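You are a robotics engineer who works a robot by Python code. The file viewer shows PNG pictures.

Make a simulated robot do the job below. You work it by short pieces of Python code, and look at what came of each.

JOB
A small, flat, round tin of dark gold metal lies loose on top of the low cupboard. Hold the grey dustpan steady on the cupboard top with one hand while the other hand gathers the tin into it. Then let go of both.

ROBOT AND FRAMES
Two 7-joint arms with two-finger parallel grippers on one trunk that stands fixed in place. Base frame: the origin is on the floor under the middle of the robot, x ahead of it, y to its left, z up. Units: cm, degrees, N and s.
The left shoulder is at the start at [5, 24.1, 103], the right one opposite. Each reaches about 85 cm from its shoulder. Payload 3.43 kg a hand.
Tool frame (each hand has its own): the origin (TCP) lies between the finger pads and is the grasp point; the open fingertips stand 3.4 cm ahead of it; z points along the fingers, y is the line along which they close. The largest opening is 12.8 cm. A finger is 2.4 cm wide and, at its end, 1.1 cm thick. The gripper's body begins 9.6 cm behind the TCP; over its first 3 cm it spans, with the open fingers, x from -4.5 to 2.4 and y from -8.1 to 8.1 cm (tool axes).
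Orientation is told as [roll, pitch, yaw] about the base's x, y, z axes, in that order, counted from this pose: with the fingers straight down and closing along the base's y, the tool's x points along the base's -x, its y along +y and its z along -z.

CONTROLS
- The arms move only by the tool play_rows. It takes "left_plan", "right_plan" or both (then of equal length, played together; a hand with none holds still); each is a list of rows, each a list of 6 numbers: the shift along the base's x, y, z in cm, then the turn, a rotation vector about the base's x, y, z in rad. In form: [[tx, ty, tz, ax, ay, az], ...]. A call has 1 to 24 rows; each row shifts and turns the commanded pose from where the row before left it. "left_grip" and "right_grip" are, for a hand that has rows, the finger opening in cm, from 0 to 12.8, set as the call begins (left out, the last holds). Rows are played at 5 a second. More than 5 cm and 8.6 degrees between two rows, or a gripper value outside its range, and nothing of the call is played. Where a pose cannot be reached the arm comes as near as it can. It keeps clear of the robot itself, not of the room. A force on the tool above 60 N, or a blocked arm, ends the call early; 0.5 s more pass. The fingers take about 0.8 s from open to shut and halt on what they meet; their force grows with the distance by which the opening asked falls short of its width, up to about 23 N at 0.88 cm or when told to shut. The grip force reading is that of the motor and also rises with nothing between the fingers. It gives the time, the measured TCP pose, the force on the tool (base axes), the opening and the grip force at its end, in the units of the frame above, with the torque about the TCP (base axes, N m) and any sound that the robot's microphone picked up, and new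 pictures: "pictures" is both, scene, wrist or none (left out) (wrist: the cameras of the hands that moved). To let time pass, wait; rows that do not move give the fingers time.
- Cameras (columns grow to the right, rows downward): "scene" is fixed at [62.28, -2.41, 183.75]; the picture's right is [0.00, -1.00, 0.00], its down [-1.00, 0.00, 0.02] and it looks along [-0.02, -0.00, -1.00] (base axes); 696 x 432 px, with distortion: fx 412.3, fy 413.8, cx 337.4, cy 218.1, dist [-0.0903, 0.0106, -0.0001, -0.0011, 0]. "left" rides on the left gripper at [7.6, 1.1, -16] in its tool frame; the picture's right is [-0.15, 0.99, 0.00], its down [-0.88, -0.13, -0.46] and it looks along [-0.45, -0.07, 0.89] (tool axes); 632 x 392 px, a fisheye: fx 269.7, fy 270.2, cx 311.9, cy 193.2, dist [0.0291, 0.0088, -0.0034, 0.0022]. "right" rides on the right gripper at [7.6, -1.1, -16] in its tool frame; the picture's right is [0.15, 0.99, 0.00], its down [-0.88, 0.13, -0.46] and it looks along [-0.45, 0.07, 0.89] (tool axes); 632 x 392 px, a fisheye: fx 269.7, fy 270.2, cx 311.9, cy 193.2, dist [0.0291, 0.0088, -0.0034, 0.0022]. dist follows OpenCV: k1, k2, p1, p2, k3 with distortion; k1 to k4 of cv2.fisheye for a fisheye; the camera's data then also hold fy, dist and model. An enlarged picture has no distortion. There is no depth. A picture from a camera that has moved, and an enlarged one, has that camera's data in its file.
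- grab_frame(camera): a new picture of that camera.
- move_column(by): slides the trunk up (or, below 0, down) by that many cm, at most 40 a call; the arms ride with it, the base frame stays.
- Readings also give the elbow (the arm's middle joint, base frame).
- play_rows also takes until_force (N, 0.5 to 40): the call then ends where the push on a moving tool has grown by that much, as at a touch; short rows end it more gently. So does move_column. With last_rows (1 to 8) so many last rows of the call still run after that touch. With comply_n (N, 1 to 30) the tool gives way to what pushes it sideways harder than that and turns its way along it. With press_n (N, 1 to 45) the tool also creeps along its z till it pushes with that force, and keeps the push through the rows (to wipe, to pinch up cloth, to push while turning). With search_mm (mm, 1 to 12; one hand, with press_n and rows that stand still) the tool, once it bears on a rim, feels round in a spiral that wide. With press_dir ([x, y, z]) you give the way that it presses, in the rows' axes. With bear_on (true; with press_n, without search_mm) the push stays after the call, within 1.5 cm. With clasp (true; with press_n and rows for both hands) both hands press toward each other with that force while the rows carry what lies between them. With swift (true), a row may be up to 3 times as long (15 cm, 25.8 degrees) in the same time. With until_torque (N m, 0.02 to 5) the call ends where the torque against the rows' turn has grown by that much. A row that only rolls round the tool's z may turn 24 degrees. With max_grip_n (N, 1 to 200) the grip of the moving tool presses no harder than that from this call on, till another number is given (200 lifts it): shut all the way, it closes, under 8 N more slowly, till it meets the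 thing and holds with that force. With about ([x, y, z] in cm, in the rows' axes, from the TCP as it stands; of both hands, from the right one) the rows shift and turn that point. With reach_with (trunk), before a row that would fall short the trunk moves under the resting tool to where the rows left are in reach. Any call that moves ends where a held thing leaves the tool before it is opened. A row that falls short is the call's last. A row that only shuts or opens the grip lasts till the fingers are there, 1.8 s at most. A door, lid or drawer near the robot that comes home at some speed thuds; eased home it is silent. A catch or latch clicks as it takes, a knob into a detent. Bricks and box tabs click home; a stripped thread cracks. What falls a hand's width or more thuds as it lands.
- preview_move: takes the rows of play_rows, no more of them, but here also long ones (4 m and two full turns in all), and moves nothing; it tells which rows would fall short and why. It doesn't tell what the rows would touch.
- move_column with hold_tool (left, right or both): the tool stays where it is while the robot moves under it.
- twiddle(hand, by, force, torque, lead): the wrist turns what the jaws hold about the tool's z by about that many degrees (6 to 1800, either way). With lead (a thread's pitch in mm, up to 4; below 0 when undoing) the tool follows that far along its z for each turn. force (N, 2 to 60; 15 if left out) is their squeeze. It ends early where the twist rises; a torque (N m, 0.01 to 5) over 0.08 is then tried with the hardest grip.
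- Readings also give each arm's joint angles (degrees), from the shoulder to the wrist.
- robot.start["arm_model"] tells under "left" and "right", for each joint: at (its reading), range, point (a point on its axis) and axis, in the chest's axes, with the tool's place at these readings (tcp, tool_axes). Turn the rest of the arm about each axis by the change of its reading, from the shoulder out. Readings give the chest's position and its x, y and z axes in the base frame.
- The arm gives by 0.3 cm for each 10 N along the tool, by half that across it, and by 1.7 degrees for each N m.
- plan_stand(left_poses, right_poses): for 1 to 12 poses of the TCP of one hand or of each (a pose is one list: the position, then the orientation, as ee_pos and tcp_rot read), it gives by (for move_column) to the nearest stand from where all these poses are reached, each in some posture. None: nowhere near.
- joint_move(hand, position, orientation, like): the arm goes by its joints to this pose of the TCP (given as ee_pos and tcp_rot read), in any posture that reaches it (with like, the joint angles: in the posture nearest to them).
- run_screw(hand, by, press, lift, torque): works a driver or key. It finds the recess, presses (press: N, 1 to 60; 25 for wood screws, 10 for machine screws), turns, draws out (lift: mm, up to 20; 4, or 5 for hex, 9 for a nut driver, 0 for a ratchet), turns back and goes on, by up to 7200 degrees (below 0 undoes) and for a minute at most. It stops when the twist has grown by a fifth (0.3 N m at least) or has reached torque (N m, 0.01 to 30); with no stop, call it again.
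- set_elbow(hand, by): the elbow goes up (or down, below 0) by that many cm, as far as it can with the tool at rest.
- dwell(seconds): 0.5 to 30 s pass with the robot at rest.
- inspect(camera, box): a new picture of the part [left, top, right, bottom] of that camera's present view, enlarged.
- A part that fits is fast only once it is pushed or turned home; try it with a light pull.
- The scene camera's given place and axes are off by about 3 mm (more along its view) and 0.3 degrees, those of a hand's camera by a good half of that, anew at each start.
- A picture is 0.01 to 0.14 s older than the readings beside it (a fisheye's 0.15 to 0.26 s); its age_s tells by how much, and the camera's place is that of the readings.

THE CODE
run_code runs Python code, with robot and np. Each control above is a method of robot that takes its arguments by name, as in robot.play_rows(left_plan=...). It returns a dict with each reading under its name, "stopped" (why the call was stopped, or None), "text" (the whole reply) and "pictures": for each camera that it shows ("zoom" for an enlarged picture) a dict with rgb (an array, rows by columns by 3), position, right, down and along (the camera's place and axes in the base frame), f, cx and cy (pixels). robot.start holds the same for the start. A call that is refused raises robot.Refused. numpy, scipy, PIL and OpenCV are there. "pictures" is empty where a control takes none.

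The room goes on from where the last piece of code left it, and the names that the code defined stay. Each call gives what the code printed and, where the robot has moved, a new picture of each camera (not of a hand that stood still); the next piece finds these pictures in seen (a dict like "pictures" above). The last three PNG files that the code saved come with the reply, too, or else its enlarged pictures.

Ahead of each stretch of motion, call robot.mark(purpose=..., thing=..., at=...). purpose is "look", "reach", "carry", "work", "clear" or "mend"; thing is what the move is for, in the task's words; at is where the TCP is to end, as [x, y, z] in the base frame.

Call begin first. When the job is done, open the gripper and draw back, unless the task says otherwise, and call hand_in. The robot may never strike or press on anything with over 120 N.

Request:
begin()

```text
The code runs in /workdir/runs/start0.
clock: 0.0
left_ee_pos: [41.49, 15.01, 107.72]
left_tcp_rot: [0.0, -0.1, 0.0]
left_force: [0.4, 0.6, 0.8]
left_torque: [0.02, 0.0, -0.01]
left_opening: 12.8
left_grip_force: 0.0
left_joint angles: [144.0, 28.8, -113.6, 87.0, 135.3, -99.1, 52.0]
left_elbow: [22.1, 37.44, 125.13]
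right_ee_pos: [33.44, -16.5, 116.79]
right_tcp_rot: [0.1, -0.2, 0.1]
right_force: [0.3, -0.3, -0.1]
right_torque: [-0.01, 0.03, 0.03]
right_opening: 12.79
right_grip_force: 0.0
right_joint angles: [154.2, 31.1, -107.1, 85.4, 143.3, -112.1, 56.7]
right_elbow: [17.6, -38.54, 127.49]
trunk travel left (down, up): [-20.1, 20.0]
chest position: [0.04, 0.07, 102.96]
chest axes: [[1.0, 0.0, 0.0], [0.0, 1.0, 0.0], [0.0, 0.0, 1.0]]
at 0 s; pictures: scene, right, left
```

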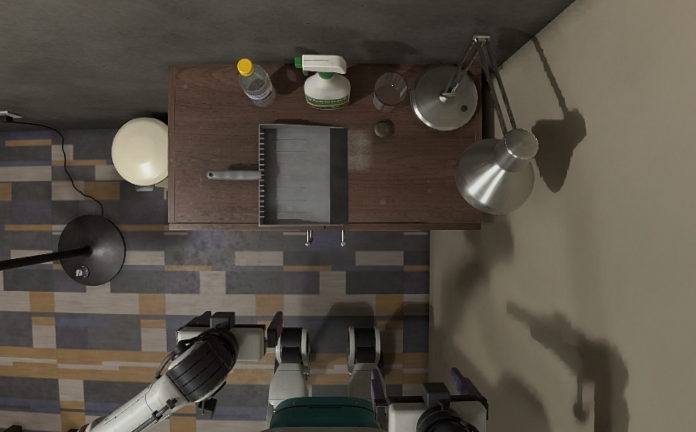

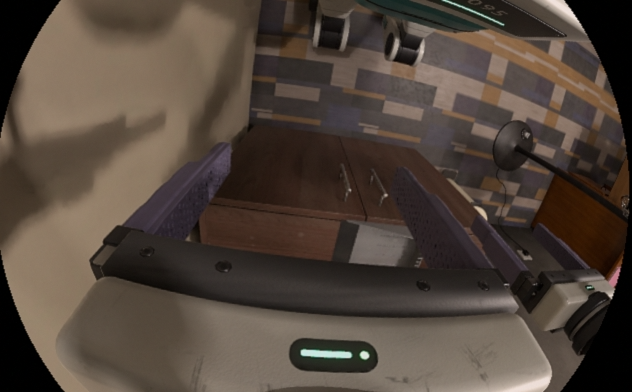

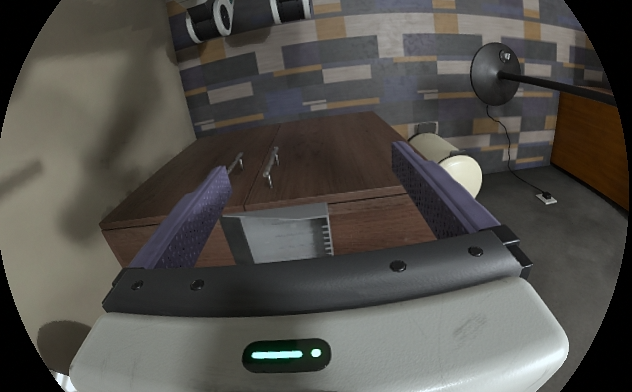

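```python
from PIL import Image
print(robot.start.keys())
for k,v in robot.start['pictures'].items():
    print(k,{a:(b if a!='rgb' else b.shape) for a,b in v.items()})
r=robot.inspect(camera='scene',box=[160,30,550,260])
r=robot.inspect(camera='scene',box=[300,60,440,180])
r=robot.inspect(camera='scene',box=[190,110,370,240])
print(r['text'])
print({a:(b if a!='rgb' else b.shape) for a,b in r['pictures']['zoom'].items()})
print(robot.start['arm_model'])
```

```text
dict_keys(['stopped', 'text', 'clock', 'left_ee_pos', 'left_tcp_rot', 'left_force', 'left_torque', 'left_opening', 'left_grip_force', 'left_joint angles', 'left_elbow', 'right_ee_pos', 'right_tcp_rot', 'right_force', 'right_torque', 'right_opening', 'right_grip_force', 'right_joint angles', 'right_elbow', 'trunk travel left (down, up)', 'chest position', 'chest axes', 'pictures', 'arm_model'])
scene {'position': array([ 62.28,  -2.41, 183.75]), 'right': array([ 0.e+00, -1.e+00,  1.e-04]), 'down': array([-0.9999,  0.    ,  0.0161]), 'along': array([-1.610e-02, -1.000e-04, -9.999e-01]), 'f': 412.3, 'cx': 337.4, 'cy': 218.1, 'fy': 413.8, 'dist': array([-0.0903,  0.0106, -0.0001, -0.0011,  0.    ]), 'model': 'radial', 'age_s': 0.077, 'rgb': (432, 696, 3)}
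right {'position': array([ 25.8 , -17.59, 132.62]), 'right': array([-0.146 ,  0.9893,  0.0032]), 'down': array([0.8801, 0.1284, 0.4571]), 'along': array([ 0.4518,  0.0696, -0.8894]), 'f': 269.7, 'cx': 311.9, 'cy': 193.2, 'fy': 270.2, 'dist': array([ 0.0291,  0.0088, -0.0034,  0.0022]), 'model': 'fisheye', 'age_s': 0.174, 'rgb': (392, 632, 3)}
left {'position': array([ 33.82,  16.2 , 123.75]), 'right': array([ 1.443e-01,  9.896e-01, -6.000e-04]), 'down': array([ 0.8797, -0.1279,  0.4581]), 'along': array([ 0.4532, -0.0667, -0.8889]), 'f': 269.7, 'cx': 311.9, 'cy': 193.2, 'fy': 270.2, 'dist': array([ 0.0291,  0.0088, -0.0034,  0.0022]), 'model': 'fisheye', 'age_s': 0.215, 'rgb': (392, 632, 3)}
3.30 times; it has an f, cx and cy of its own
{'position': array([ 62.28,  -2.41, 183.75]), 'right': array([ 0.e+00, -1.e+00,  1.e-04]), 'down': array([-0.9999,  0.    ,  0.0161]), 'along': array([-1.610e-02, -1.000e-04, -9.999e-01]), 'f': 1360.5, 'cx': 540.9, 'cy': 361.3, 'age_s': 0.077, 'rgb': (434, 696, 3)}
{'left': {'at': [144.02, 28.81, -113.58, 87.03, 135.28, -99.06, 52.0], 'range': [[-66.0, 170.0], [-23.0, 147.0], [-147.0, 147.0], [2.0, 144.0], [-164.0, 164.0], [-115.0, 115.0], [-172.0, 172.0]], 'point': [[5.0, 17.67, 0.0], [5.0, 24.11, 0.0], [9.79, 28.6, 6.59], [22.12, 37.45, 22.23], [28.94, 31.03, 25.16], [41.36, 15.18, 28.4], [41.37, 15.18, 22.9]], 'axis': [[0.0, -1.0, 0.0], [-0.8092, 0.0, 0.5875], [-0.5148, -0.4818, -0.7091], [0.6284, 0.3506, -0.6944], [-0.6091, 0.7771, -0.1589], [-0.787, -0.6169, -0.0004], [-0.0012, 0.0008, 1.0]], 'slides': [False, False, False, False, False, False, False], 'tcp': [41.39, 15.16, 4.8], 'tool_axes': [[-1.0, -0.0017, -0.0012], [-0.0016, 1.0, -0.0008], [0.0012, -0.0008, -1.0]]}, 'right': {'at': [154.25, 31.13, -107.12, 85.41, 143.3, -112.05,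 56.74], 'range': [[-66.0, 170.0], [-23.0, 147.0], [-147.0, 147.0], [2.0, 144.0], [-164.0, 164.0], [-115.0, 115.0], [-172.0, 172.0]], 'point': [[5.0, -17.68, 0.0], [5.0, -24.12, 0.0], [8.46, -28.92, 7.17], [17.49, -38.5, 24.54], [23.03, -32.23, 29.65], [33.39, -16.44, 37.35], [33.41, -16.43, 31.85]], 'axis': [[0.0, -1.0, 0.0], [0.9007, 0.0, -0.4345], [0.3719, -0.5169, 0.771], [-0.7947, 0.252, 0.5523], [0.508, 0.7741, 0.3777], [0.8358, -0.5491, 0.0013], [0.0025, 0.0013, -1.0]], 'slides': [False, False, False, False, False, False, False], 'tcp': [33.45, -16.41, 13.75], 'tool_axes': [[-1.0, 0.0007, -0.0025], [0.0007, 1.0, 0.0013], [0.0025, 0.0013, -1.0]]}}
at 0 s; pictures: 002_zoom.png, 003_zoom.png, 004_zoom.png
```

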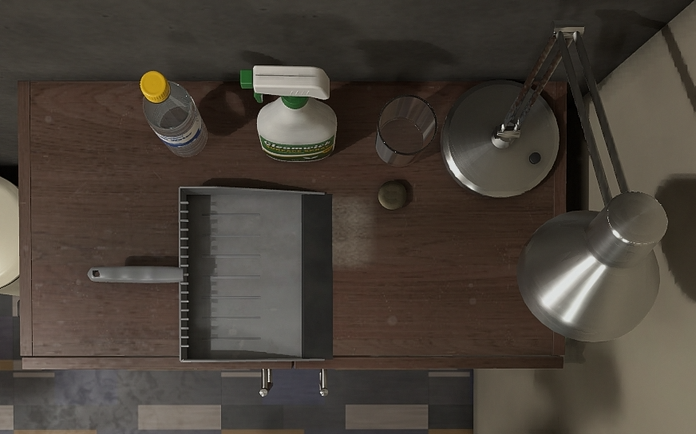

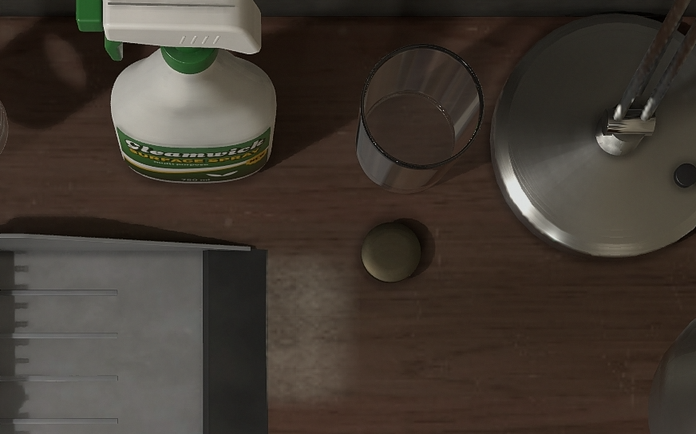

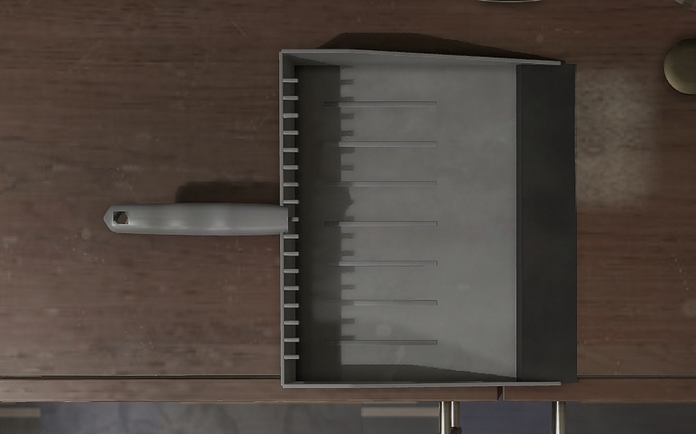

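```python
import cv2
def ray(p,u,v):
    f=p['f'];fy=p.get('fy',f)
    K=np.array([[f,0,p['cx']],[0,fy,p['cy']],[0,0,1.]])
    pt=np.array([[[u,v]]],float)
    m=p.get('model')
    if m=='fisheye': x,y=cv2.fisheye.undistortPoints(pt,K,np.array(p['dist']))[0,0]
    elif m=='radial': x,y=cv2.undistortPoints(pt,K,np.array(p['dist']))[0,0]
    else: x,y=(u-p['cx'])/f,(v-p['cy'])/fy
    d=x*np.array(p['right'])+y*np.array(p['down'])+np.array(p['along'])
    return np.array(p['position'],float),d/np.linalg.norm(d)
def onz(p,u,v,z):
    o,d=ray(p,u,v);return o+d*(z-o[2])/d[2]
def tri(*rs):
    A=np.zeros((3,3));b=np.zeros(3)
    for o,d in rs:
        M=np.eye(3)-np.outer(d,d);A+=M;b+=M@o
    X=np.linalg.solve(A,b)
    return X.round(2),[round(float(np.linalg.norm(np.cross(X-o,d))),2) for o,d in rs]
def proj(p,X):
    X=np.array(X,float)-p['position']
    c=np.array([X@p['right'],X@p['down'],X@p['along']])
    f=p['f'];fy=p.get('fy',f)
    K=np.array([[f,0,p['cx']],[0,fy,p['cy']],[0,0,1.]])
    m=p.get('model')
    if m=='fisheye': return cv2.fisheye.projectPoints(c.reshape(1,1,3),np.zeros(3),np.zeros(3),K,np.array(p['dist']))[0][0,0]
    if m=='radial': return cv2.projectPoints(c.reshape(1,1,3),np.zeros(3),np.zeros(3),K,np.array(p['dist']))[0][0,0]
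    return np.array([f*c[0]/c[2]+p['cx'],fy*c[1]/c[2]+p['cy']])
def zoom(cam,box):
    return robot.inspect(camera=cam,box=box)['pictures']['zoom']
zL=zoom('left',[205,130,365,275])
zR=zoom('right',[300,150,450,280])
zS=zoom('scene',[245,180,365,255])
```

```text
at 0 s; pictures: 005_zoom.png, 006_zoom.png, 007_zoom.png
```

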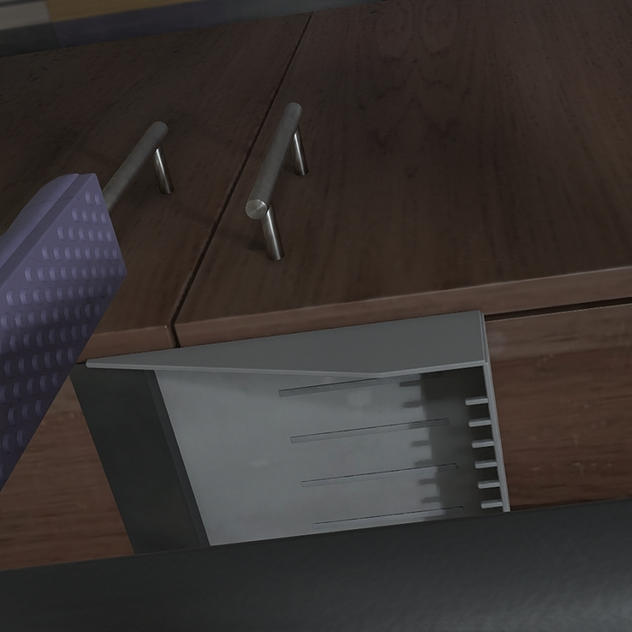

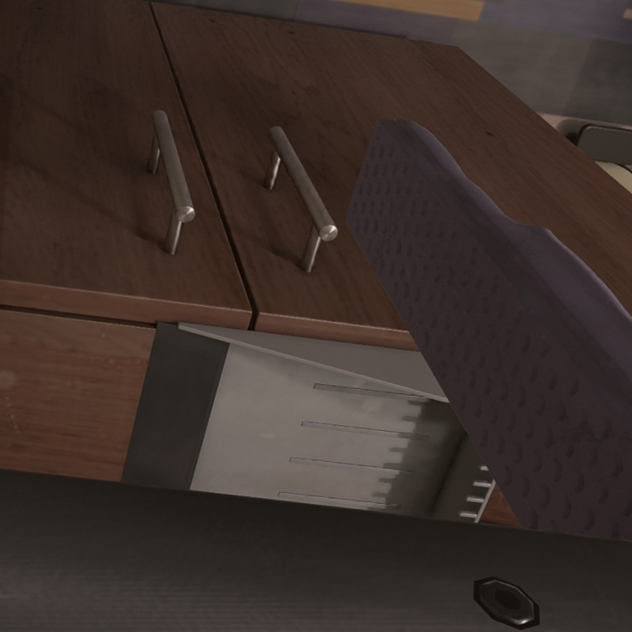

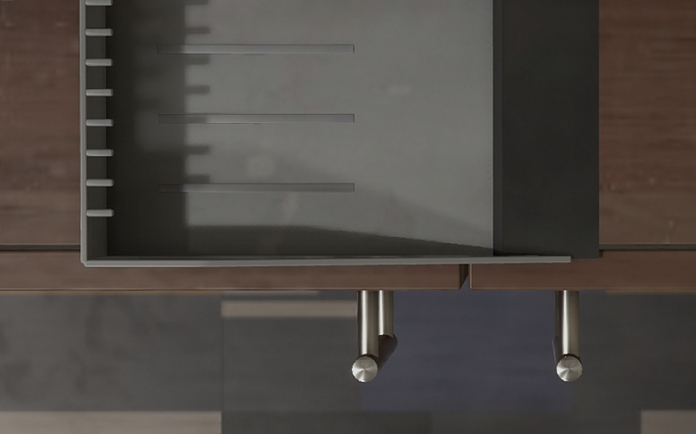

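```python
print('wall tip',tri(ray(zL,87,364),ray(zR,179,327),ray(zS,570,259)))
print('rib1',tri(ray(zL,279,393),ray(zR,315,386),ray(zS,354,187)))
print('rib2',tri(ray(zL,291,440),ray(zR,302,424),ray(zS,354,118)))
print('rib3',tri(ray(zL,302,484),ray(zR,290,460),ray(zS,354,48)))
print('lip corner',tri(ray(zR,158,322),ray(zS,599,258)))
print('door gap top front',tri(ray(zL,174,323),ray(zR,257,314),ray(zS,460,289)))
print('handle',tri(ray(zL,256,209),ray(zR,329,233),ray(zS,364,369)))
print('back top corner',tri(ray(zL,488,362),ray(zS,83,264)))
print('tooth1 tip',tri(ray(zL,467,401),ray(zS,113,213)))
z2=zoom('scene',[190,110,370,240])
z3=zoom('scene',[345,95,425,155])
z4=zoom('scene',[195,150,285,200])
z5=zoom('scene',[400,20,560,230])
```

```text
wall tip (array([58.52, -4.41, 80.45]), [0.61, 0.19, 0.67])
rib1 (array([61.69,  4.95, 80.38]), [0.65, 0.22, 0.65])
rib2 (array([64.71,  4.93, 80.38]), [0.64, 0.2, 0.64])
rib3 (array([67.74,  4.93, 80.35]), [0.66, 0.2, 0.65])
lip corner (array([58.99, -5.31, 78.99]), [0.13, 0.13])
door gap top front (array([57.24,  0.34, 79.76]), [0.62, 0.11, 0.68])
handle (array([53.35,  4.85, 75.39]), [0.66, 0.23, 0.71])
back top corner (array([58.71, 15.9 , 84.68]), [0.55, 0.55])
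tooth1 tip (array([60.82, 14.67, 84.55]), [0.55, 0.55])
at 0 s; pictures: 009_zoom.png, 010_zoom.png, 011_zoom.png
```

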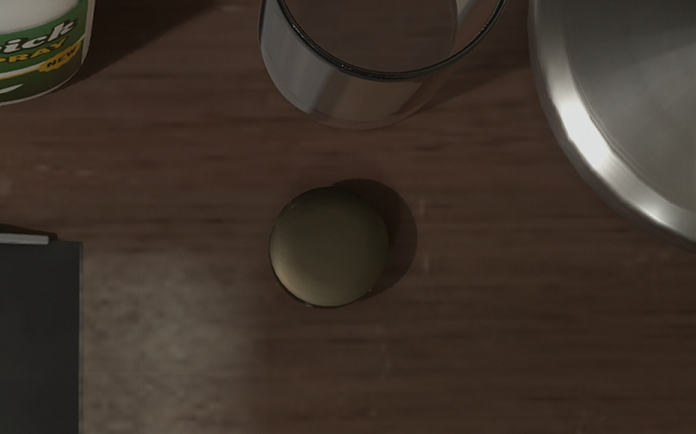

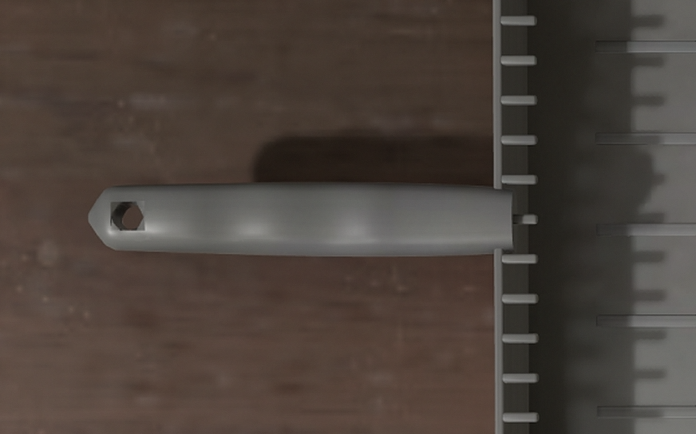

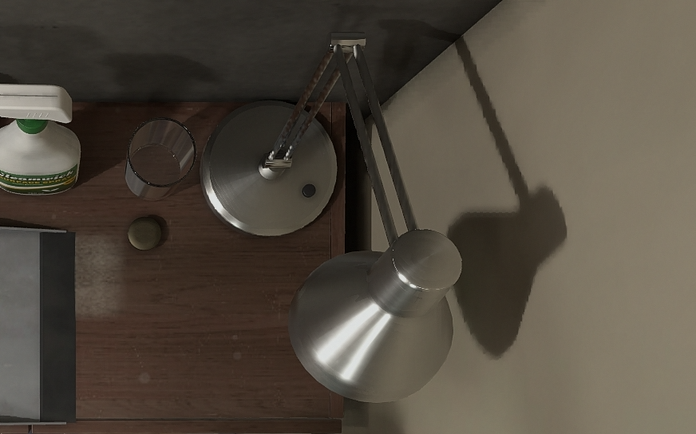

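```python
P={'wall tip':((87,364),(179,327),(570,259)),'rib1':((279,393),(315,386),(354,187)),'rib3':((302,484),(290,460),(354,48)),'gap':((174,323),(257,314),(460,289)),'h':((256,209),(329,233),(364,369))}
for k,(a,b,c) in P.items():
    a,b,c=ray(zL,*a),ray(zR,*b),ray(zS,*c)
    print(k,'LR',tri(a,b),'LS',tri(a,c),'RS',tri(b,c))
S=robot.start['pictures']['scene']
for z in (80,81.5):
    print('tin',z,[onz(z3,*q,z).round(2) for q in [(329,246),(270,246),(388,246),(329,187),(329,306)]])
print('lip far',onz(z3,82,242,80),'glass near',onz(z3,352,128,80))
print('lip inner',onz(z2,516,66,80.3),onz(z2,516,380,80.3))
print('back',onz(z2,280,50,84.7),onz(z2,282,386,84.7))
for z in (84,86,88):
    print('handle',z,[onz(z4,*q,z).round(2) for q in [(88,218),(128,215),(300,183),(300,255),(512,190),(512,248)]])
for z in (100,105,110,115,120):
    print('shade',z,[onz(z5,*q,z).round(1) for q in [(289,325),(452,325),(370,402),(370,250)]])
print('lamp base',[onz(z5,*q,82).round(1) for q in [(201,165),(337,165),(270,236),(270,100)]])
print('top',[onz(S,*q,80).round(1) for q in [(168,66),(168,229),(482,229),(482,66)]])
```

```text
wall tip LR (array([57.85, -4.62, 81.23]), [0.03, 0.03]) LS (array([58.56, -4.38, 80.72]), [0.63, 0.63]) RS (array([58.95, -4.02, 79.33]), [0.12, 0.12])
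rib1 LR (array([60.85,  4.59, 81.35]), [0.05, 0.05]) LS (array([61.76,  4.91, 80.54]), [0.64, 0.64]) RS (array([62.1 ,  5.49, 79.39]), [0.07, 0.07])
rib3 LR (array([66.78,  4.56, 81.32]), [0.03, 0.03]) LS (array([67.8 ,  4.89, 80.48]), [0.64, 0.64]) RS (array([68.19,  5.45, 79.45]), [0.1, 0.1])
gap LR (array([5.662e+01, 4.000e-02, 8.052e+01]), [0.03, 0.03]) LS (array([57.24,  0.37, 79.97]), [0.65, 0.65]) RS (array([57.64,  0.79, 78.77]), [0.16, 0.16])
h LR (array([52.69,  4.47, 76.4 ]), [0.07, 0.07]) LS (array([53.42,  4.84, 75.71]), [0.67, 0.67]) RS (array([53.7 ,  5.45, 74.06]), [0.07, 0.07])
tin 80 [array([ 83.07, -13.84,  80.  ]), array([ 83.07, -11.75,  80.  ]), array([ 83.07, -15.92,  80.  ]), array([ 85.15, -13.83,  80.  ]), array([ 80.96, -13.84,  80.  ])]
tin 81.5 [array([ 82.77, -13.67,  81.5 ]), array([ 82.77, -11.62,  81.5 ]), array([ 82.77, -15.73,  81.5 ]), array([ 84.82, -13.67,  81.5 ]), array([ 80.69, -13.68,  81.5 ])]
lip far [83.21033387 -5.10670512 80.        ] glass near [ 87.22411078 -14.64283507  80.        ]
lip inner [82.99593721 -0.53336704 80.3       ] [59.19169585 -0.52639155 80.3       ]
back [83.27131688 16.50653141 84.7       ] [58.88594627 16.4361153  84.7       ]
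handle 84 [array([71.13, 29.6 , 84.  ]), array([71.23, 28.33, 84.  ]), array([72.24, 22.85, 84.  ]), array([69.95, 22.86, 84.  ]), array([72.02, 16.1 , 84.  ]), array([70.18, 16.11, 84.  ])]
handle 86 [array([70.95, 28.96, 86.  ]), array([71.05, 27.71, 86.  ]), array([72.04, 22.34, 86.  ]), array([69.8 , 22.35, 86.  ]), array([71.83, 15.73, 86.  ]), array([70.02, 15.74, 86.  ])]
handle 88 [array([70.78, 28.32, 88.  ]), array([70.87, 27.09, 88.  ]), array([71.84, 21.84, 88.  ]), array([69.65, 21.85, 88.  ]), array([71.63, 15.36, 88.  ]), array([69.86, 15.37, 88.  ])]
shade 100 [array([ 69.7, -26.5, 100. ]), array([ 69.7, -43.3, 100. ]), array([ 61.8, -34.9, 100. ]), array([ 77.3, -34.8, 100. ])]
shade 105 [array([ 69.2, -25.1, 105. ]), array([ 69.2, -40.8, 105. ]), array([ 61.8, -32.9, 105. ]), array([ 76.4, -32.9, 105. ])]
shade 110 [array([ 68.8, -23.6, 110. ]), array([ 68.8, -38.4, 110. ]), array([ 61.8, -31. , 110. ]), array([ 75.5, -30.9, 110. ])]
shade 115 [array([ 68.3, -22.2, 115. ]), array([ 68.3, -35.9, 115. ]), array([ 61.8, -29.1, 115. ]), array([ 74.6, -29. , 115. ])]
shade 120 [array([ 67.9, -20.8, 120. ]), array([ 67.9, -33.5, 120. ]), array([ 61.9, -27.1, 120. ]), array([ 73.7, -27.1, 120. ])]
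lamp base [array([ 91.1, -20.7,  82. ]), array([ 91.1, -37.6,  82. ]), array([ 82.3, -29.3,  82. ]), array([ 99.2, -29.2,  82. ])]
top [array([99.6, 41.1, 80. ]), array([57.8, 40.8, 80. ]), array([ 57.8, -39.3,  80. ]), array([ 99.5, -39.5,  80. ])]
at 0 s; pictures: none, as the robot has not moved
```

```python
L0=robot.start['pictures']['left'];R0p=robot.start['pictures']['right']
im=Image.fromarray(L0['rgb']).crop((20,312,140,392)).resize((960,640),Image.BICUBIC);im.save('a.png')
z6=zoom('scene',[440,115,560,225]);Image.fromarray(z6['rgb']).save('b.png')
z7=zoom('scene',[405,25,545,145]);Image.fromarray(z7['rgb']).save('c.png')
def ony(p,u,v,y):
    o,d=ray(p,u,v);return o+d*(y-o[1])/d[1]
for q in [(279,163),(347,45),(427,259),(370,326)]:
    print(q,ony(z5,*q,-29.1).round(1))
```

```text
(279, 163) [ 90.1 -29.1  86.6]
(347, 45) [ 94.4 -29.1 109. ]
(427, 259) [ 72.2 -29.1 125.3]
(370, 326) [ 68.3 -29.1 114.8]
at 0 s; pictures: a.png, b.png, c.png
```

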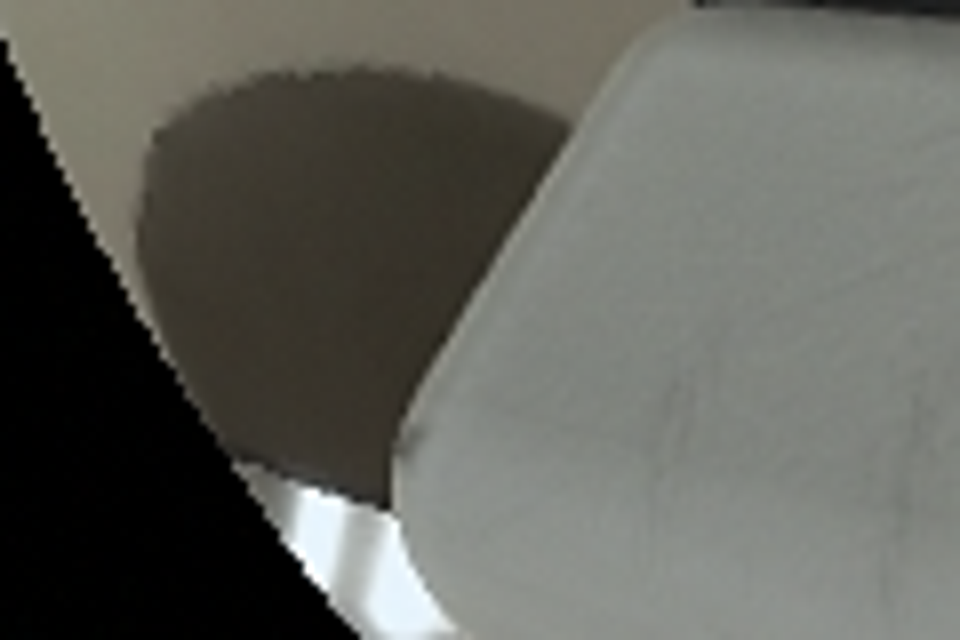

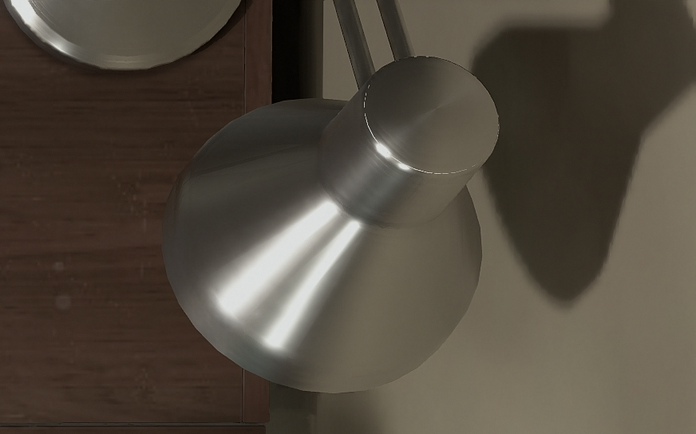

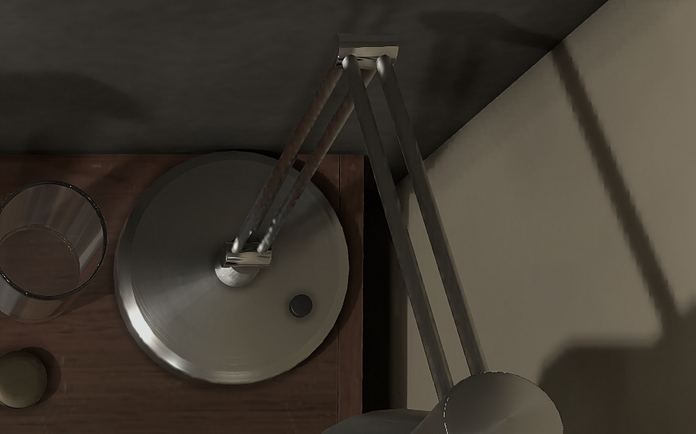

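```python
from scipy.spatial.transform import Rotation as Rot, Slerp
for q in [(49,369),(58.5,372),(68.5,375.5)]:
    print([ony(L0,*q,y).round(1) for y in (-22,-25,-29)])
R0=np.diag([-1.,1,-1])
def Rof(rpy): return Rot.from_euler('xyz',rpy,degrees=True)
def RyRz(tilt,yaw,spin=0): return Rot.from_euler('z',yaw,degrees=True)*Rot.from_euler('y',-tilt,degrees=True)*Rot.from_euler('z',spin,degrees=True)
def axes(R): return R.as_matrix()@R0
RL=RyRz(22,0,-90);RR=RyRz(55,25)
print(axes(RL).T.round(2),axes(RR).T.round(2))
def pose(p,R): return [float(a) for a in list(p)+list(R.as_euler('xyz',degrees=True))]
print(robot.plan_stand(left_poses=[pose([71,22.5,86],RL)],right_poses=[pose([81.3,-14.8,83.7],RR),pose([72,6,83.9],RR)])['text'])
st=robot.start
def row(p0,Ra,p1,Rb): return [float(a) for a in list(np.array(p1)-np.array(p0))+list((Rb*Ra.inv()).as_rotvec())]
pl0=np.array(st['left_ee_pos']);Rl0=Rof(st['left_tcp_rot']);pr0=np.array(st['right_ee_pos']);Rr0=Rof(st['right_tcp_rot'])
gl=np.array([71,22.5,86.]);prel=gl-9*axes(RL)[:,2]
gr=np.array([81.3,-14.8,83.7]);prer=np.array([75,-16,89.])
r=robot.preview_move(left_plan=[row(pl0,Rl0,prel,RL),row(prel,RL,gl,RL),[0]*6],right_plan=[row(pr0,Rr0,prer,RR),row(prer,RR,gr,RR),row(gr,RR,[72,6,83.9],RR)])
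print(r['text'],r.keys())
```

```text
[array([ 58.1, -22. , 116.4]), array([ 60. , -25. , 115.8]), array([ 62.6, -29. , 115.1])]
[array([ 59.7, -22. , 115.8]), array([ 61.7, -25. , 115.2]), array([ 64.4, -29. , 114.4])]
[array([ 61.4, -22. , 115.2]), array([ 63.6, -25. , 114.6]), array([ 66.5, -29. , 113.7])]
[[-0.    1.   -0.  ]
 [ 0.93  0.    0.37]
 [ 0.37  0.   -0.93]] [[-0.52 -0.24 -0.82]
 [-0.42  0.91  0.  ]
 [ 0.74  0.35 -0.57]]
by: None
every row is in reach dict_keys(['stopped', 'text', 'every row is in reach', 'pictures'])
at 0 s; pictures: scene
```

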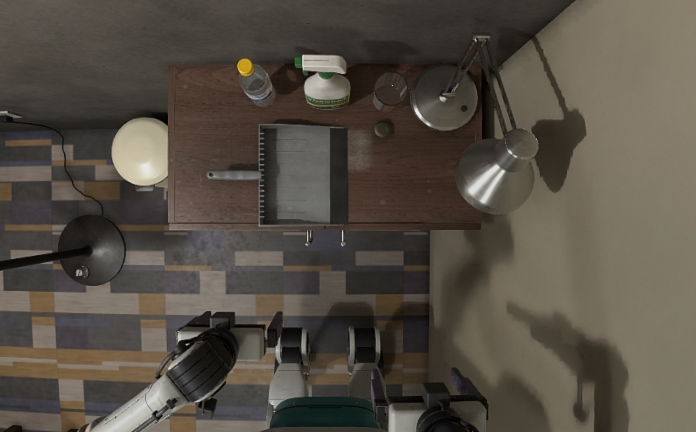

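```python
for t in (20,25,30,35):
    print('L',t,robot.plan_stand(left_poses=[pose([71,22.5,86],RyRz(t,0,-90))])['text'])
for t in (50,55,58,62):
    Rq=RyRz(t,25)
    print('R',t,robot.plan_stand(right_poses=[pose([81.3,-14.8,83.7],Rq)])['text'],robot.plan_stand(right_poses=[pose([72,6,83.9],Rq)])['text'],
      robot.preview_move(right_plan=[row(pr0,Rr0,prer,Rq),row(prer,Rq,gr,Rq)]+[[1,0,0,0,0,0]]*5)['text'])
for t in (10,15,20,25):
    Rq=RyRz(t,0,-90)
    print('L',t,robot.preview_move(left_plan=[row(pl0,Rl0,prel,Rq),row(prel,Rq,gl,Rq)]+[[1,0,0,0,0,0]]*5)['text'])
z8=zoom('scene',[120,295,300,432])
z9=zoom('scene',[350,350,510,432])
```

```text
L 20 by: None
L 25 by: 0.0
L 30 by: 0.0
L 35 by: 0.0
R 50 by: None by: 0.0 right hand would fall short: row 4, 5, 6, 7 (row 4: the arm is stretched; short by 0.9 cm and 0.0 degrees; no clear posture reaches the last pose from here; with reach_with the robot looks for a place from which the rows are in reach)
R 55 by: None by: 0.0 right hand would fall short: row 5, 6, 7 (row 5: the arm is stretched; short by 0.9 cm and 0.0 degrees; no clear posture reaches the last pose from here; with reach_with the robot looks for a place from which the rows are in reach)
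R 58 by: None by: 0.0 right hand would fall short: row 5, 6, 7 (row 5: the arm is stretched; short by 0.4 cm and 0.0 degrees; no clear posture reaches the last pose from here; with reach_with the robot looks for a place from which the rows are in reach)
R 62 by: -10.0 by: -10.0 right hand would fall short: row 6, 7 (row 6: the arm is stretched; short by 0.9 cm and 0.0 degrees; no clear posture reaches the last pose from here; with reach_with the robot looks for a place from which the rows are in reach)
L 10 left hand would fall short: row 2, 3, 4, 5, 6, 7 (row 2: the arm is stretched; short by 3.4 cm and 0.0 degrees; no clear posture reaches the last pose from here; it does with the tool turned by [0.0, -30.0, 0.0] degrees about the base axes; with reach_with the robot looks for a place from which the rows are in reach)
L 15 left hand would fall short: row 4, 5, 6, 7 (row 4: the arm is stretched; short by 1.0 cm and 0.0 degrees; no clear posture reaches the last pose from here; it does with the tool turned by [0.0, -30.0, 0.0] degrees about the base axes; with reach_with the robot looks for a place from which the rows are in reach)
L 20 left hand would fall short: row 6, 7 (row 6: the arm is stretched; short by 1.1 cm and 0.0 degrees; no clear posture reaches the last pose from here; it does with the tool turned by [0.0, -30.0, 0.0] degrees about the base axes; with reach_with the robot looks for a place from which the rows are in reach)
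L 25 every row is in reach
at 0 s; pictures: scene, 037_zoom.png, 038_zoom.png
```

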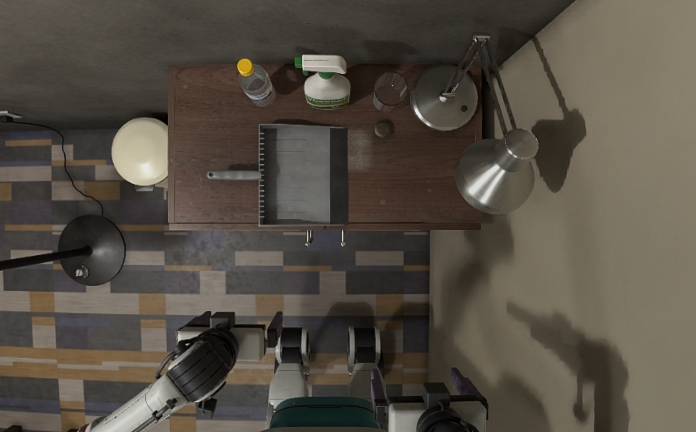

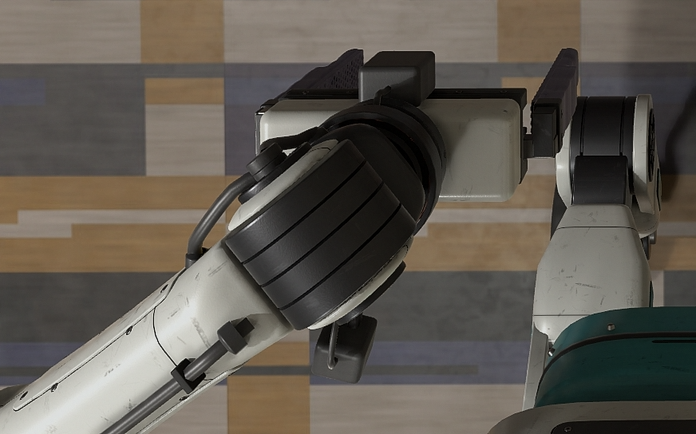

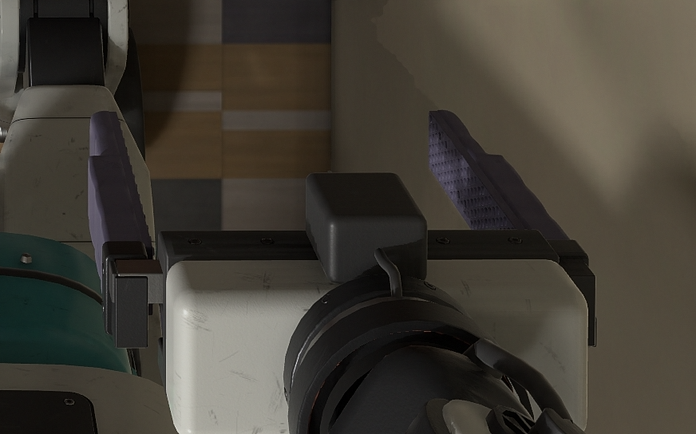

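```python
cmd={'left':[pl0.copy(),Rl0],'right':[pr0.copy(),Rr0]}
def path(hand,p1,R1,n,via=None,ease=True):
    p0,Ra=cmd[hand];p1=np.array(p1,float)
    t=np.linspace(0,1,n+1);s=3*t**2-2*t**3 if ease else t
    c=(p0+p1)/2 if via is None else np.array(via,float)
    ps=[(1-a)**2*p0+2*a*(1-a)*c+a*a*p1 for a in s]
    rv=(R1*Ra.inv()).as_rotvec()
    Rs=[Rot.from_rotvec(rv*a)*Ra for a in s]
    return [row(ps[i],Rs[i],ps[i+1],Rs[i+1]) for i in range(n)],ps,Rs
RL=RyRz(20,0,-90);RR=RyRz(55,25)
prel=gl-9*axes(RL)[:,2];prer=np.array([76,-16,89.])
lp,_,_=path('left',prel,RL,20)
rp,ps,Rs=path('right',prer,RR,20,via=[54,-16,94])
for p,Rq in list(zip(ps,Rs))[10::2]: print(p.round(1),(p-23.6*axes(Rq)[:,2]).round(1))
print(np.linalg.norm(np.array(rp)[:,:3],axis=1).max(),np.degrees(np.linalg.norm(np.array(lp)[:,3:],axis=1).max()))
pv=robot.preview_move(left_plan=lp,right_plan=rp);print(pv['text'])
if 'every row' in pv['text']:
    robot.mark(purpose='reach',thing='grey dustpan',at=[float(a) for a in prel])
    r=robot.play_rows(left_plan=lp,right_plan=rp,left_grip=6,right_grip=6.5)
    print(r['text'])
    cmd={'left':[prel,RL],'right':[prer,RR]}
```

```text
[ 54.4 -16.1  98.4] [ 43.9 -19.6 119.3]
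[ 60.7 -16.1  94.7] [ 47.7 -20.9 113.8]
[ 66.6 -16.   92. ] [ 51.6 -22.1 109.2]
[ 71.4 -16.   90.2] [ 55.  -23.2 105.6]
[ 74.8 -16.   89.3] [ 57.5 -23.9 103.3]
[ 76. -16.  89.] [ 58.5 -24.2 102.5]
3.8710130548058697 6.855387785974791
every row is in reach
clock: 2.6
left_ee_pos: [45.93, 16.45, 105.53]
left_tcp_rot: [2.7, -2.6, -15.3]
left_force: [-0.6, 0.8, -0.5]
left_torque: [-0.02, 0.02, 0.01]
left_opening: 5.98
left_grip_force: 0.0
left_joint angles: [137.9, 28.4, -112.2, 83.4, 126.6, -98.0, 33.9]
left_elbow: [24.35, 36.91, 123.45]
right_ee_pos: [40.56, -14.75, 109.25]
right_tcp_rot: [1.4, -9.3, 4.5]
right_force: [1.1, 0.1, 0.6]
right_torque: [-0.01, 0.0, 0.01]
right_opening: 6.47
right_grip_force: 0.1
right_joint angles: [146.7, 33.4, -108.7, 94.6, 130.3, -95.0, 52.5]
right_elbow: [20.2, -39.81, 124.89]
left joints allow a turn about the tool's z of: [210.0, -150.0]
right joints allow a turn about the tool's z of: [140.0, -230.0]
the right forearm leant on something, up to 67 N
trunk travel left (down, up): [-20.0, 20.1]
chest position: [0.03, 0.07, 102.91]
chest axes: [[1.0, 0.0, 0.0001], [0.0, 1.0, 0.0], [-0.0001, 0.0, 1.0]]
hardest press of base, trunk or arm so far: 66 N
stops so far: 1
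stopped in row 7 (right hand): the arm was blocked (forearm on something outside); the commanded pose is now the measured one
at 3 s; hardest press of base, trunk or arm so far: 66 N; pictures: scene, right, left
```

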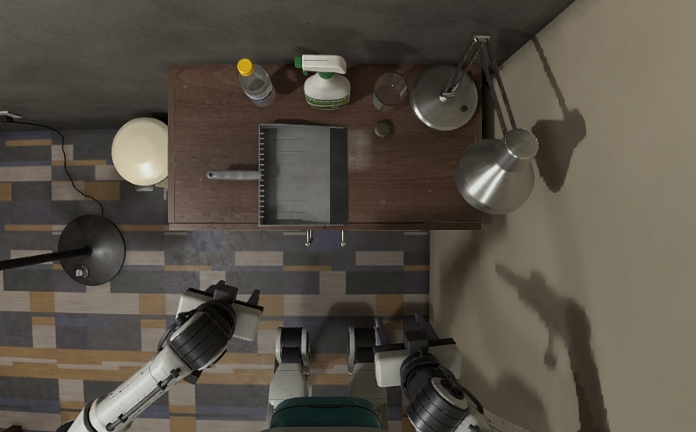

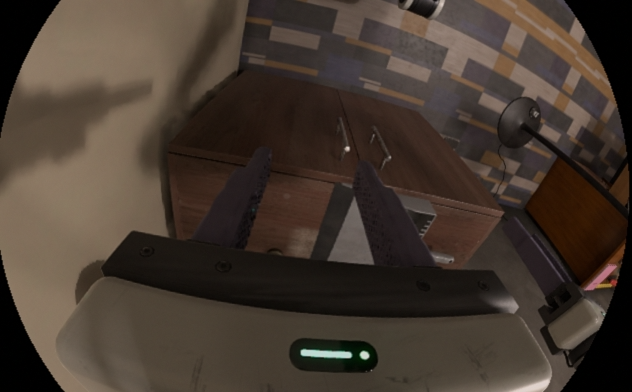

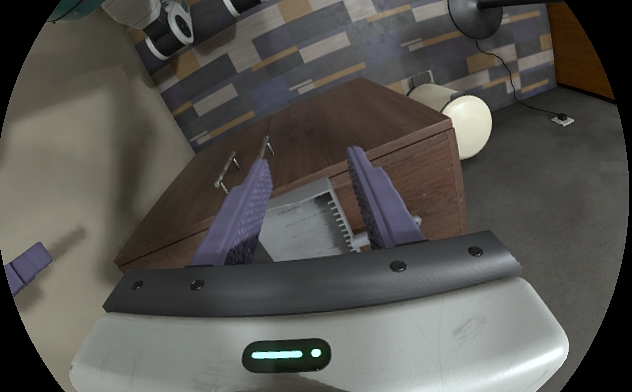

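```python
last=r
def sync(r):
    for h in ('left','right'): cmd[h]=[np.array(r[h+'_ee_pos'],float),Rof(r[h+'_tcp_rot'])]
sync(r)
S=seen['scene']
print('wall',[onz(S,*q,0).round(1) for q in [(430,240),(430,300)]])
AM=robot.start['arm_model']
def fk(h,q,chest=(0.03,0.07,102.91)):
    m=AM[h];pts=np.array(m['point']+[m['tcp']],float);ax=np.array(m['axis'],float);T=np.array(m['tool_axes'],float)
    for i in range(7):
        Rq=Rot.from_rotvec(ax[i]/np.linalg.norm(ax[i])*np.radians(q[i]-m['at'][i]))
        pts[i+1:]=Rq.apply(pts[i+1:]-pts[i])+pts[i]
        if i<6: ax[i+1:]=Rq.apply(ax[i+1:])
        T=Rq.apply(T)
    return pts+np.array(chest),T
pts,T=fk('right',r['right_joint angles']);print(pts.round(1))
SH=pts[1];l1=np.linalg.norm(pts[3]-pts[1]);l2=np.linalg.norm(pts[5]-pts[3]);print(l1,l2)
def worst(p,Rq):
    W=p-23.6*axes(Rq)[:,2];d=np.linalg.norm(W-SH);u=(W-SH)/d
    a=(l1**2-l2**2+d*d)/(2*d);rad=np.sqrt(max(l1**2-a*a,0))
    return W.round(1),round(d,1),round(SH[1]+a*u[1]-rad*np.sqrt(1-u[1]**2),1)
print('now',worst(*cmd['right']))
for p,Rq in list(zip(ps,Rs))[:9]: print('old',p.round(1),worst(p,Rq))
mid=np.array([66,-6,94.]);Rm=RyRz(45,15)
rp,ps2,Rs2=path('right',mid,Rm,18,via=[50,-4,103])
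for p,Rq in list(zip(ps2,Rs2)): print('new',p.round(1),worst(p,Rq))
for p in ([78.5,-14,87.5],gr,[77,-5,83.8],[72,5,83.9],[64,2,93]): print(p,worst(np.array(p),RR))
zL2=zoom('left',[240,160,440,270]);zR2=zoom('right',[250,160,470,280])
```

```text
wall [array([ 49.5, -44. ,   0. ]), array([ 22.5, -44.2,   0. ])]
[[  5.  -17.6 102.9]
 [  5.  -24.  102.9]
 [  9.3 -29.2 109.4]
 [ 20.4 -39.5 125.1]
 [ 26.3 -32.5 128.4]
 [ 36.8 -15.5 132.6]
 [ 37.7 -15.3 127.2]
 [ 40.6 -14.7 109.3]]
31.06438518191396 30.059120175266113
now (array([ 36.8, -15.6, 132.5]), np.float64(44.3), np.float64(-40.4))
old [ 33.4 -16.5 116.8] (array([ 33.4, -16.5, 140.4]), np.float64(47.6), np.float64(-39.1))
old [ 33.7 -16.5 116.5] (array([ 33.5, -16.6, 140.1]), np.float64(47.4), np.float64(-39.3))
old [ 34.6 -16.5 115.5] (array([ 33.9, -16.7, 139.1]), np.float64(46.9), np.float64(-39.6))
old [ 35.9 -16.4 114.1] (array([ 34.5, -16.8, 137.6]), np.float64(46.1), np.float64(-40.1))
old [ 37.7 -16.4 112.2] (array([ 35.4, -17. , 135.7]), np.float64(45.2), np.float64(-40.7))
old [ 39.9 -16.4 110.1] (array([ 36.4, -17.3, 133.4]), np.float64(44.3), np.float64(-41.4))
old [ 42.4 -16.3 107.8] (array([ 37.6, -17.6, 130.8]), np.float64(43.4), np.float64(-42.0))
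old [ 45.1 -16.3 105.4] (array([ 39. , -18. , 128.1]), np.float64(42.7), np.float64(-42.6))
old [ 48.1 -16.2 103. ] (array([ 40.5, -18.5, 125.2]), np.float64(42.2), np.float64(-43.1))
new [ 40.6 -14.8 109.2] (array([ 36.8, -15.6, 132.5]), np.float64(44.3), np.float64(-40.4))
new [ 40.7 -14.6 109.1] (array([ 36.8, -15.5, 132.4]), np.float64(44.2), np.float64(-40.3))
new [ 41.2 -14.  108.8] (array([ 37., -15., 132.]), np.float64(44.2), np.float64(-40.1))
new [ 42.  -13.2 108.3] (array([ 37.2, -14.3, 131.4]), np.float64(44.0), np.float64(-39.7))
new [ 43.  -12.2 107.6] (array([ 37.5, -13.5, 130.5]), np.float64(43.9), np.float64(-39.2))
new [ 44.4 -11.1 106.8] (array([ 38. , -12.5, 129.5]), np.float64(43.8), np.float64(-38.7))
new [ 45.9 -10.  105.8] (array([ 38.5, -11.6, 128.2]), np.float64(43.8), np.float64(-38.1))
new [ 47.6  -9.  104.7] (array([ 39.2, -10.8, 126.7]), np.float64(43.7), np.float64(-37.6))
new [ 49.6  -8.  103.6] (array([ 40.1, -10.1, 125.1]), np.float64(43.8), np.float64(-37.1))
new [ 51.6  -7.2 102.3] (array([ 41.1,  -9.6, 123.3]), np.float64(43.9), np.float64(-36.7))
new [ 53.8  -6.5 101. ] (array([ 42.2,  -9.3, 121.4]), np.float64(44.1), np.float64(-36.3))
new [56.  -6.1 99.7] (array([ 43.5,  -9.1, 119.5]), np.float64(44.5), np.float64(-36.1))
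new [58.1 -5.8 98.5] (array([ 44.7,  -9.1, 117.6]), np.float64(44.9), np.float64(-35.9))
new [60.2 -5.7 97.3] (array([ 46. ,  -9.3, 115.8]), np.float64(45.4), np.float64(-35.8))
new [62.1 -5.7 96.2] (array([ 47.2,  -9.5, 114.2]), np.float64(46.0), np.float64(-35.6))
new [63.7 -5.8 95.3] (array([ 48.3,  -9.8, 112.8]), np.float64(46.6), np.float64(-35.6))
new [64.9 -5.9 94.6] (array([ 49.1, -10.1, 111.7]), np.float64(47.1), np.float64(-35.5))
new [65.7 -6.  94.2] (array([ 49.7, -10.2, 110.9]), np.float64(47.4), np.float64(-35.4))
new [66. -6. 94.] (array([ 49.9, -10.3, 110.7]), np.float64(47.5), np.float64(-35.4))
[78.5, -14, 87.5] (array([ 61. , -22.2, 101. ]), np.float64(56.0), np.float64(-35.3))
[ 81.3 -14.8  83.7] (array([ 63.8, -23. ,  97.2]), np.float64(59.0), np.float64(-31.4))
[77, -5, 83.8] (array([ 59.5, -13.2,  97.3]), np.float64(55.8), np.float64(-30.7))
[72, 5, 83.9] (array([54.5, -3.2, 97.4]), np.float64(54.0), np.float64(-26.6))
[64, 2, 93] (array([ 46.5,  -6.2, 106.5]), np.float64(45.3), np.float64(-33.7))
at 3 s; hardest press of base, trunk or arm so far: 66 N; pictures: 043_zoom.png, 044_zoom.png
```

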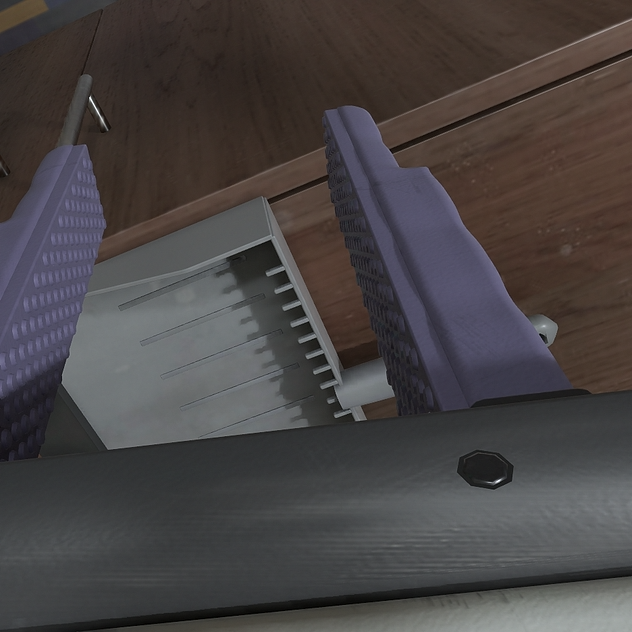

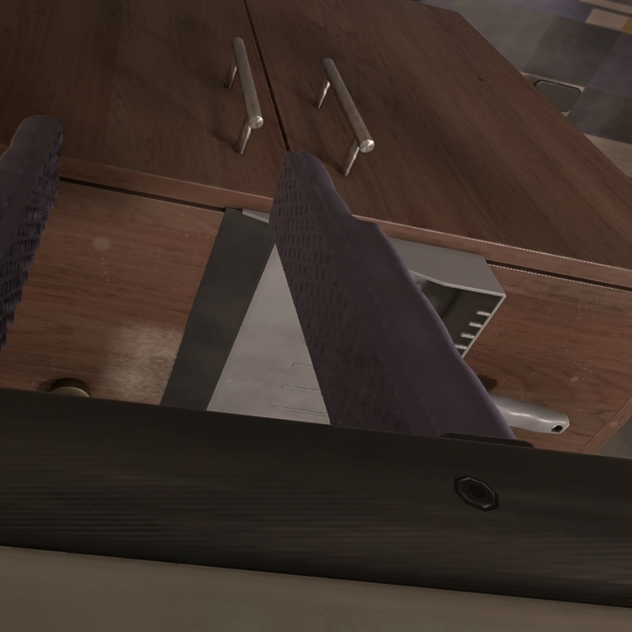

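```python
def path3(hand,c1,c2,p1,R1,n,rpow=1.0):
    p0,Ra=cmd[hand];p1=np.array(p1,float);c1=np.array(c1,float);c2=np.array(c2,float)
    t=np.linspace(0,1,n+1);s=3*t**2-2*t**3
    ps=[(1-a)**3*p0+3*a*(1-a)**2*c1+3*a*a*(1-a)*c2+a**3*p1 for a in s]
    rv=(R1*Ra.inv()).as_rotvec()
    Rs=[Rot.from_rotvec(rv*a**rpow)*Ra for a in s]
    return [row(ps[i],Rs[i],ps[i+1],Rs[i+1]) for i in range(n)],ps,Rs
prer=np.array([78,-13.3,88.])
rp,ps2,Rs2=path3('right',[47,-2,108],[67,-3,94],prer,RR,24,1.2)
lp,pls,Rls=path('left',prel,RL,24,via=[52,22,103])
for p,Rq,pl in zip(ps2,Rs2,pls): print(p.round(1),worst(p,Rq),pl.round(1))
print(robot.preview_move(left_plan=lp,right_plan=rp)['text'])
print('hole',tri(ray(zR2,558,427),ray(z4,128,215)),tri(ray(zR2,569,422),ray(zL2,557,324)))
print('corner',tri(ray(zR2,505,294),ray(zL2,273,236)),tri(ray(zR2,505,294),ray(zS,83,264)),tri(ray(zL,488,362),ray(zL2,273,236)))
print('rib1',tri(ray(zL,279,393),ray(zL2,120,307),ray(zR,315,386)))
```

```text
[ 40.6 -14.8 109.2] (array([ 36.8, -15.6, 132.5]), np.float64(44.3), np.float64(-40.4)) [ 45.9  16.4 105.5]
[ 40.7 -14.6 109.2] (array([ 36.9, -15.4, 132.5]), np.float64(44.3), np.float64(-40.3)) [ 46.   16.5 105.5]
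[ 41.  -14.  109.2] (array([ 37. , -14.9, 132.4]), np.float64(44.5), np.float64(-39.9)) [ 46.2  16.7 105.4]
[ 41.5 -13.2 109. ] (array([ 37.3, -14.2, 132.2]), np.float64(44.7), np.float64(-39.3)) [ 46.5  16.9 105.3]
[ 42.2 -12.1 108.8] (array([ 37.7, -13.3, 131.9]), np.float64(45.0), np.float64(-38.6)) [ 46.9  17.2 105.1]
[ 43.2 -11.  108.4] (array([ 38.2, -12.3, 131.4]), np.float64(45.3), np.float64(-37.8)) [ 47.4  17.6 104.9]
[ 44.5  -9.8 107.8] (array([ 38.8, -11.3, 130.7]), np.float64(45.6), np.float64(-37.0)) [ 48.1  18.1 104.6]
[ 46.1  -8.6 107. ] (array([ 39.7, -10.3, 129.7]), np.float64(45.9), np.float64(-36.3)) [ 48.8  18.5 104.2]
[ 47.9  -7.5 106.1] (array([ 40.7,  -9.6, 128.5]), np.float64(46.2), np.float64(-35.6)) [ 49.7  19.  103.8]
[ 50.   -6.6 104.9] (array([ 41.9,  -9. , 126.9]), np.float64(46.5), np.float64(-35.1)) [ 50.8  19.5 103.3]
[ 52.4  -6.  103.5] (array([ 43.4,  -8.8, 125.2]), np.float64(46.9), np.float64(-34.7)) [ 51.9  19.9 102.8]
[ 54.9  -5.5 102. ] (array([ 44.9,  -8.8, 123.2]), np.float64(47.3), np.float64(-34.5)) [ 53.1  20.3 102.2]
[ 57.6  -5.4 100.4] (array([ 46.6,  -9.1, 121. ]), np.float64(47.7), np.float64(-34.5)) [ 54.5  20.7 101.5]
[60.3 -5.5 98.7] (array([ 48.4,  -9.7, 118.7]), np.float64(48.3), np.float64(-34.6)) [ 55.9  21.1 100.8]
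[63.  -5.9 97.1] (array([ 50.1, -10.6, 116.3]), np.float64(48.9), np.float64(-34.7)) [ 57.3  21.4 100. ]
[65.6 -6.5 95.4] (array([ 51.9, -11.7, 113.9]), np.float64(49.7), np.float64(-34.9)) [58.8 21.7 99.3]
[68.  -7.2 93.9] (array([ 53.5, -13. , 111.6]), np.float64(50.5), np.float64(-35.2)) [60.3 21.9 98.5]
[70.3 -8.2 92.5] (array([ 55.1, -14.4, 109.5]), np.float64(51.4), np.float64(-35.3)) [61.8 22.1 97.7]
[72.3 -9.2 91.3] (array([ 56.4, -15.8, 107.5]), np.float64(52.3), np.float64(-35.5)) [63.2 22.2 97. ]
[ 74.  -10.2  90.3] (array([ 57.6, -17.3, 105.8]), np.float64(53.1), np.float64(-35.6)) [64.5 22.3 96.3]
[ 75.4 -11.2  89.5] (array([ 58.6, -18.6, 104.3]), np.float64(53.9), np.float64(-35.6)) [65.6 22.4 95.7]
[ 76.5 -12.   88.8] (array([ 59.4, -19.8, 103.1]), np.float64(54.6), np.float64(-35.6)) [66.6 22.4 95.2]
[ 77.3 -12.7  88.4] (array([ 60. , -20.7, 102.3]), np.float64(55.1), np.float64(-35.5)) [67.3 22.5 94.8]
[ 77.8 -13.1  88.1] (array([ 60.4, -21.3, 101.7]), np.float64(55.4), np.float64(-35.5)) [67.8 22.5 94.5]
[ 78.  -13.3  88. ] (array([ 60.5, -21.5, 101.5]), np.float64(55.5), np.float64(-35.5)) [67.9 22.5 94.5]
every row is in reach
hole (array([71.11, 28.05, 85.  ]), [0.04, 0.04]) (array([69.74, 27.97, 85.61]), [0.08, 0.08])
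corner (array([57.99, 15.44, 85.05]), [0.02, 0.02]) (array([58.87, 16.58, 83.73]), [0.04, 0.04]) (array([57.52, 15.48, 86.08]), [0.09, 0.09])
rib1 (array([60.9 ,  4.66, 81.15]), [0.16, 0.17, 0.02])
at 3 s; hardest press of base, trunk or arm so far: 66 N; pictures: scene
```

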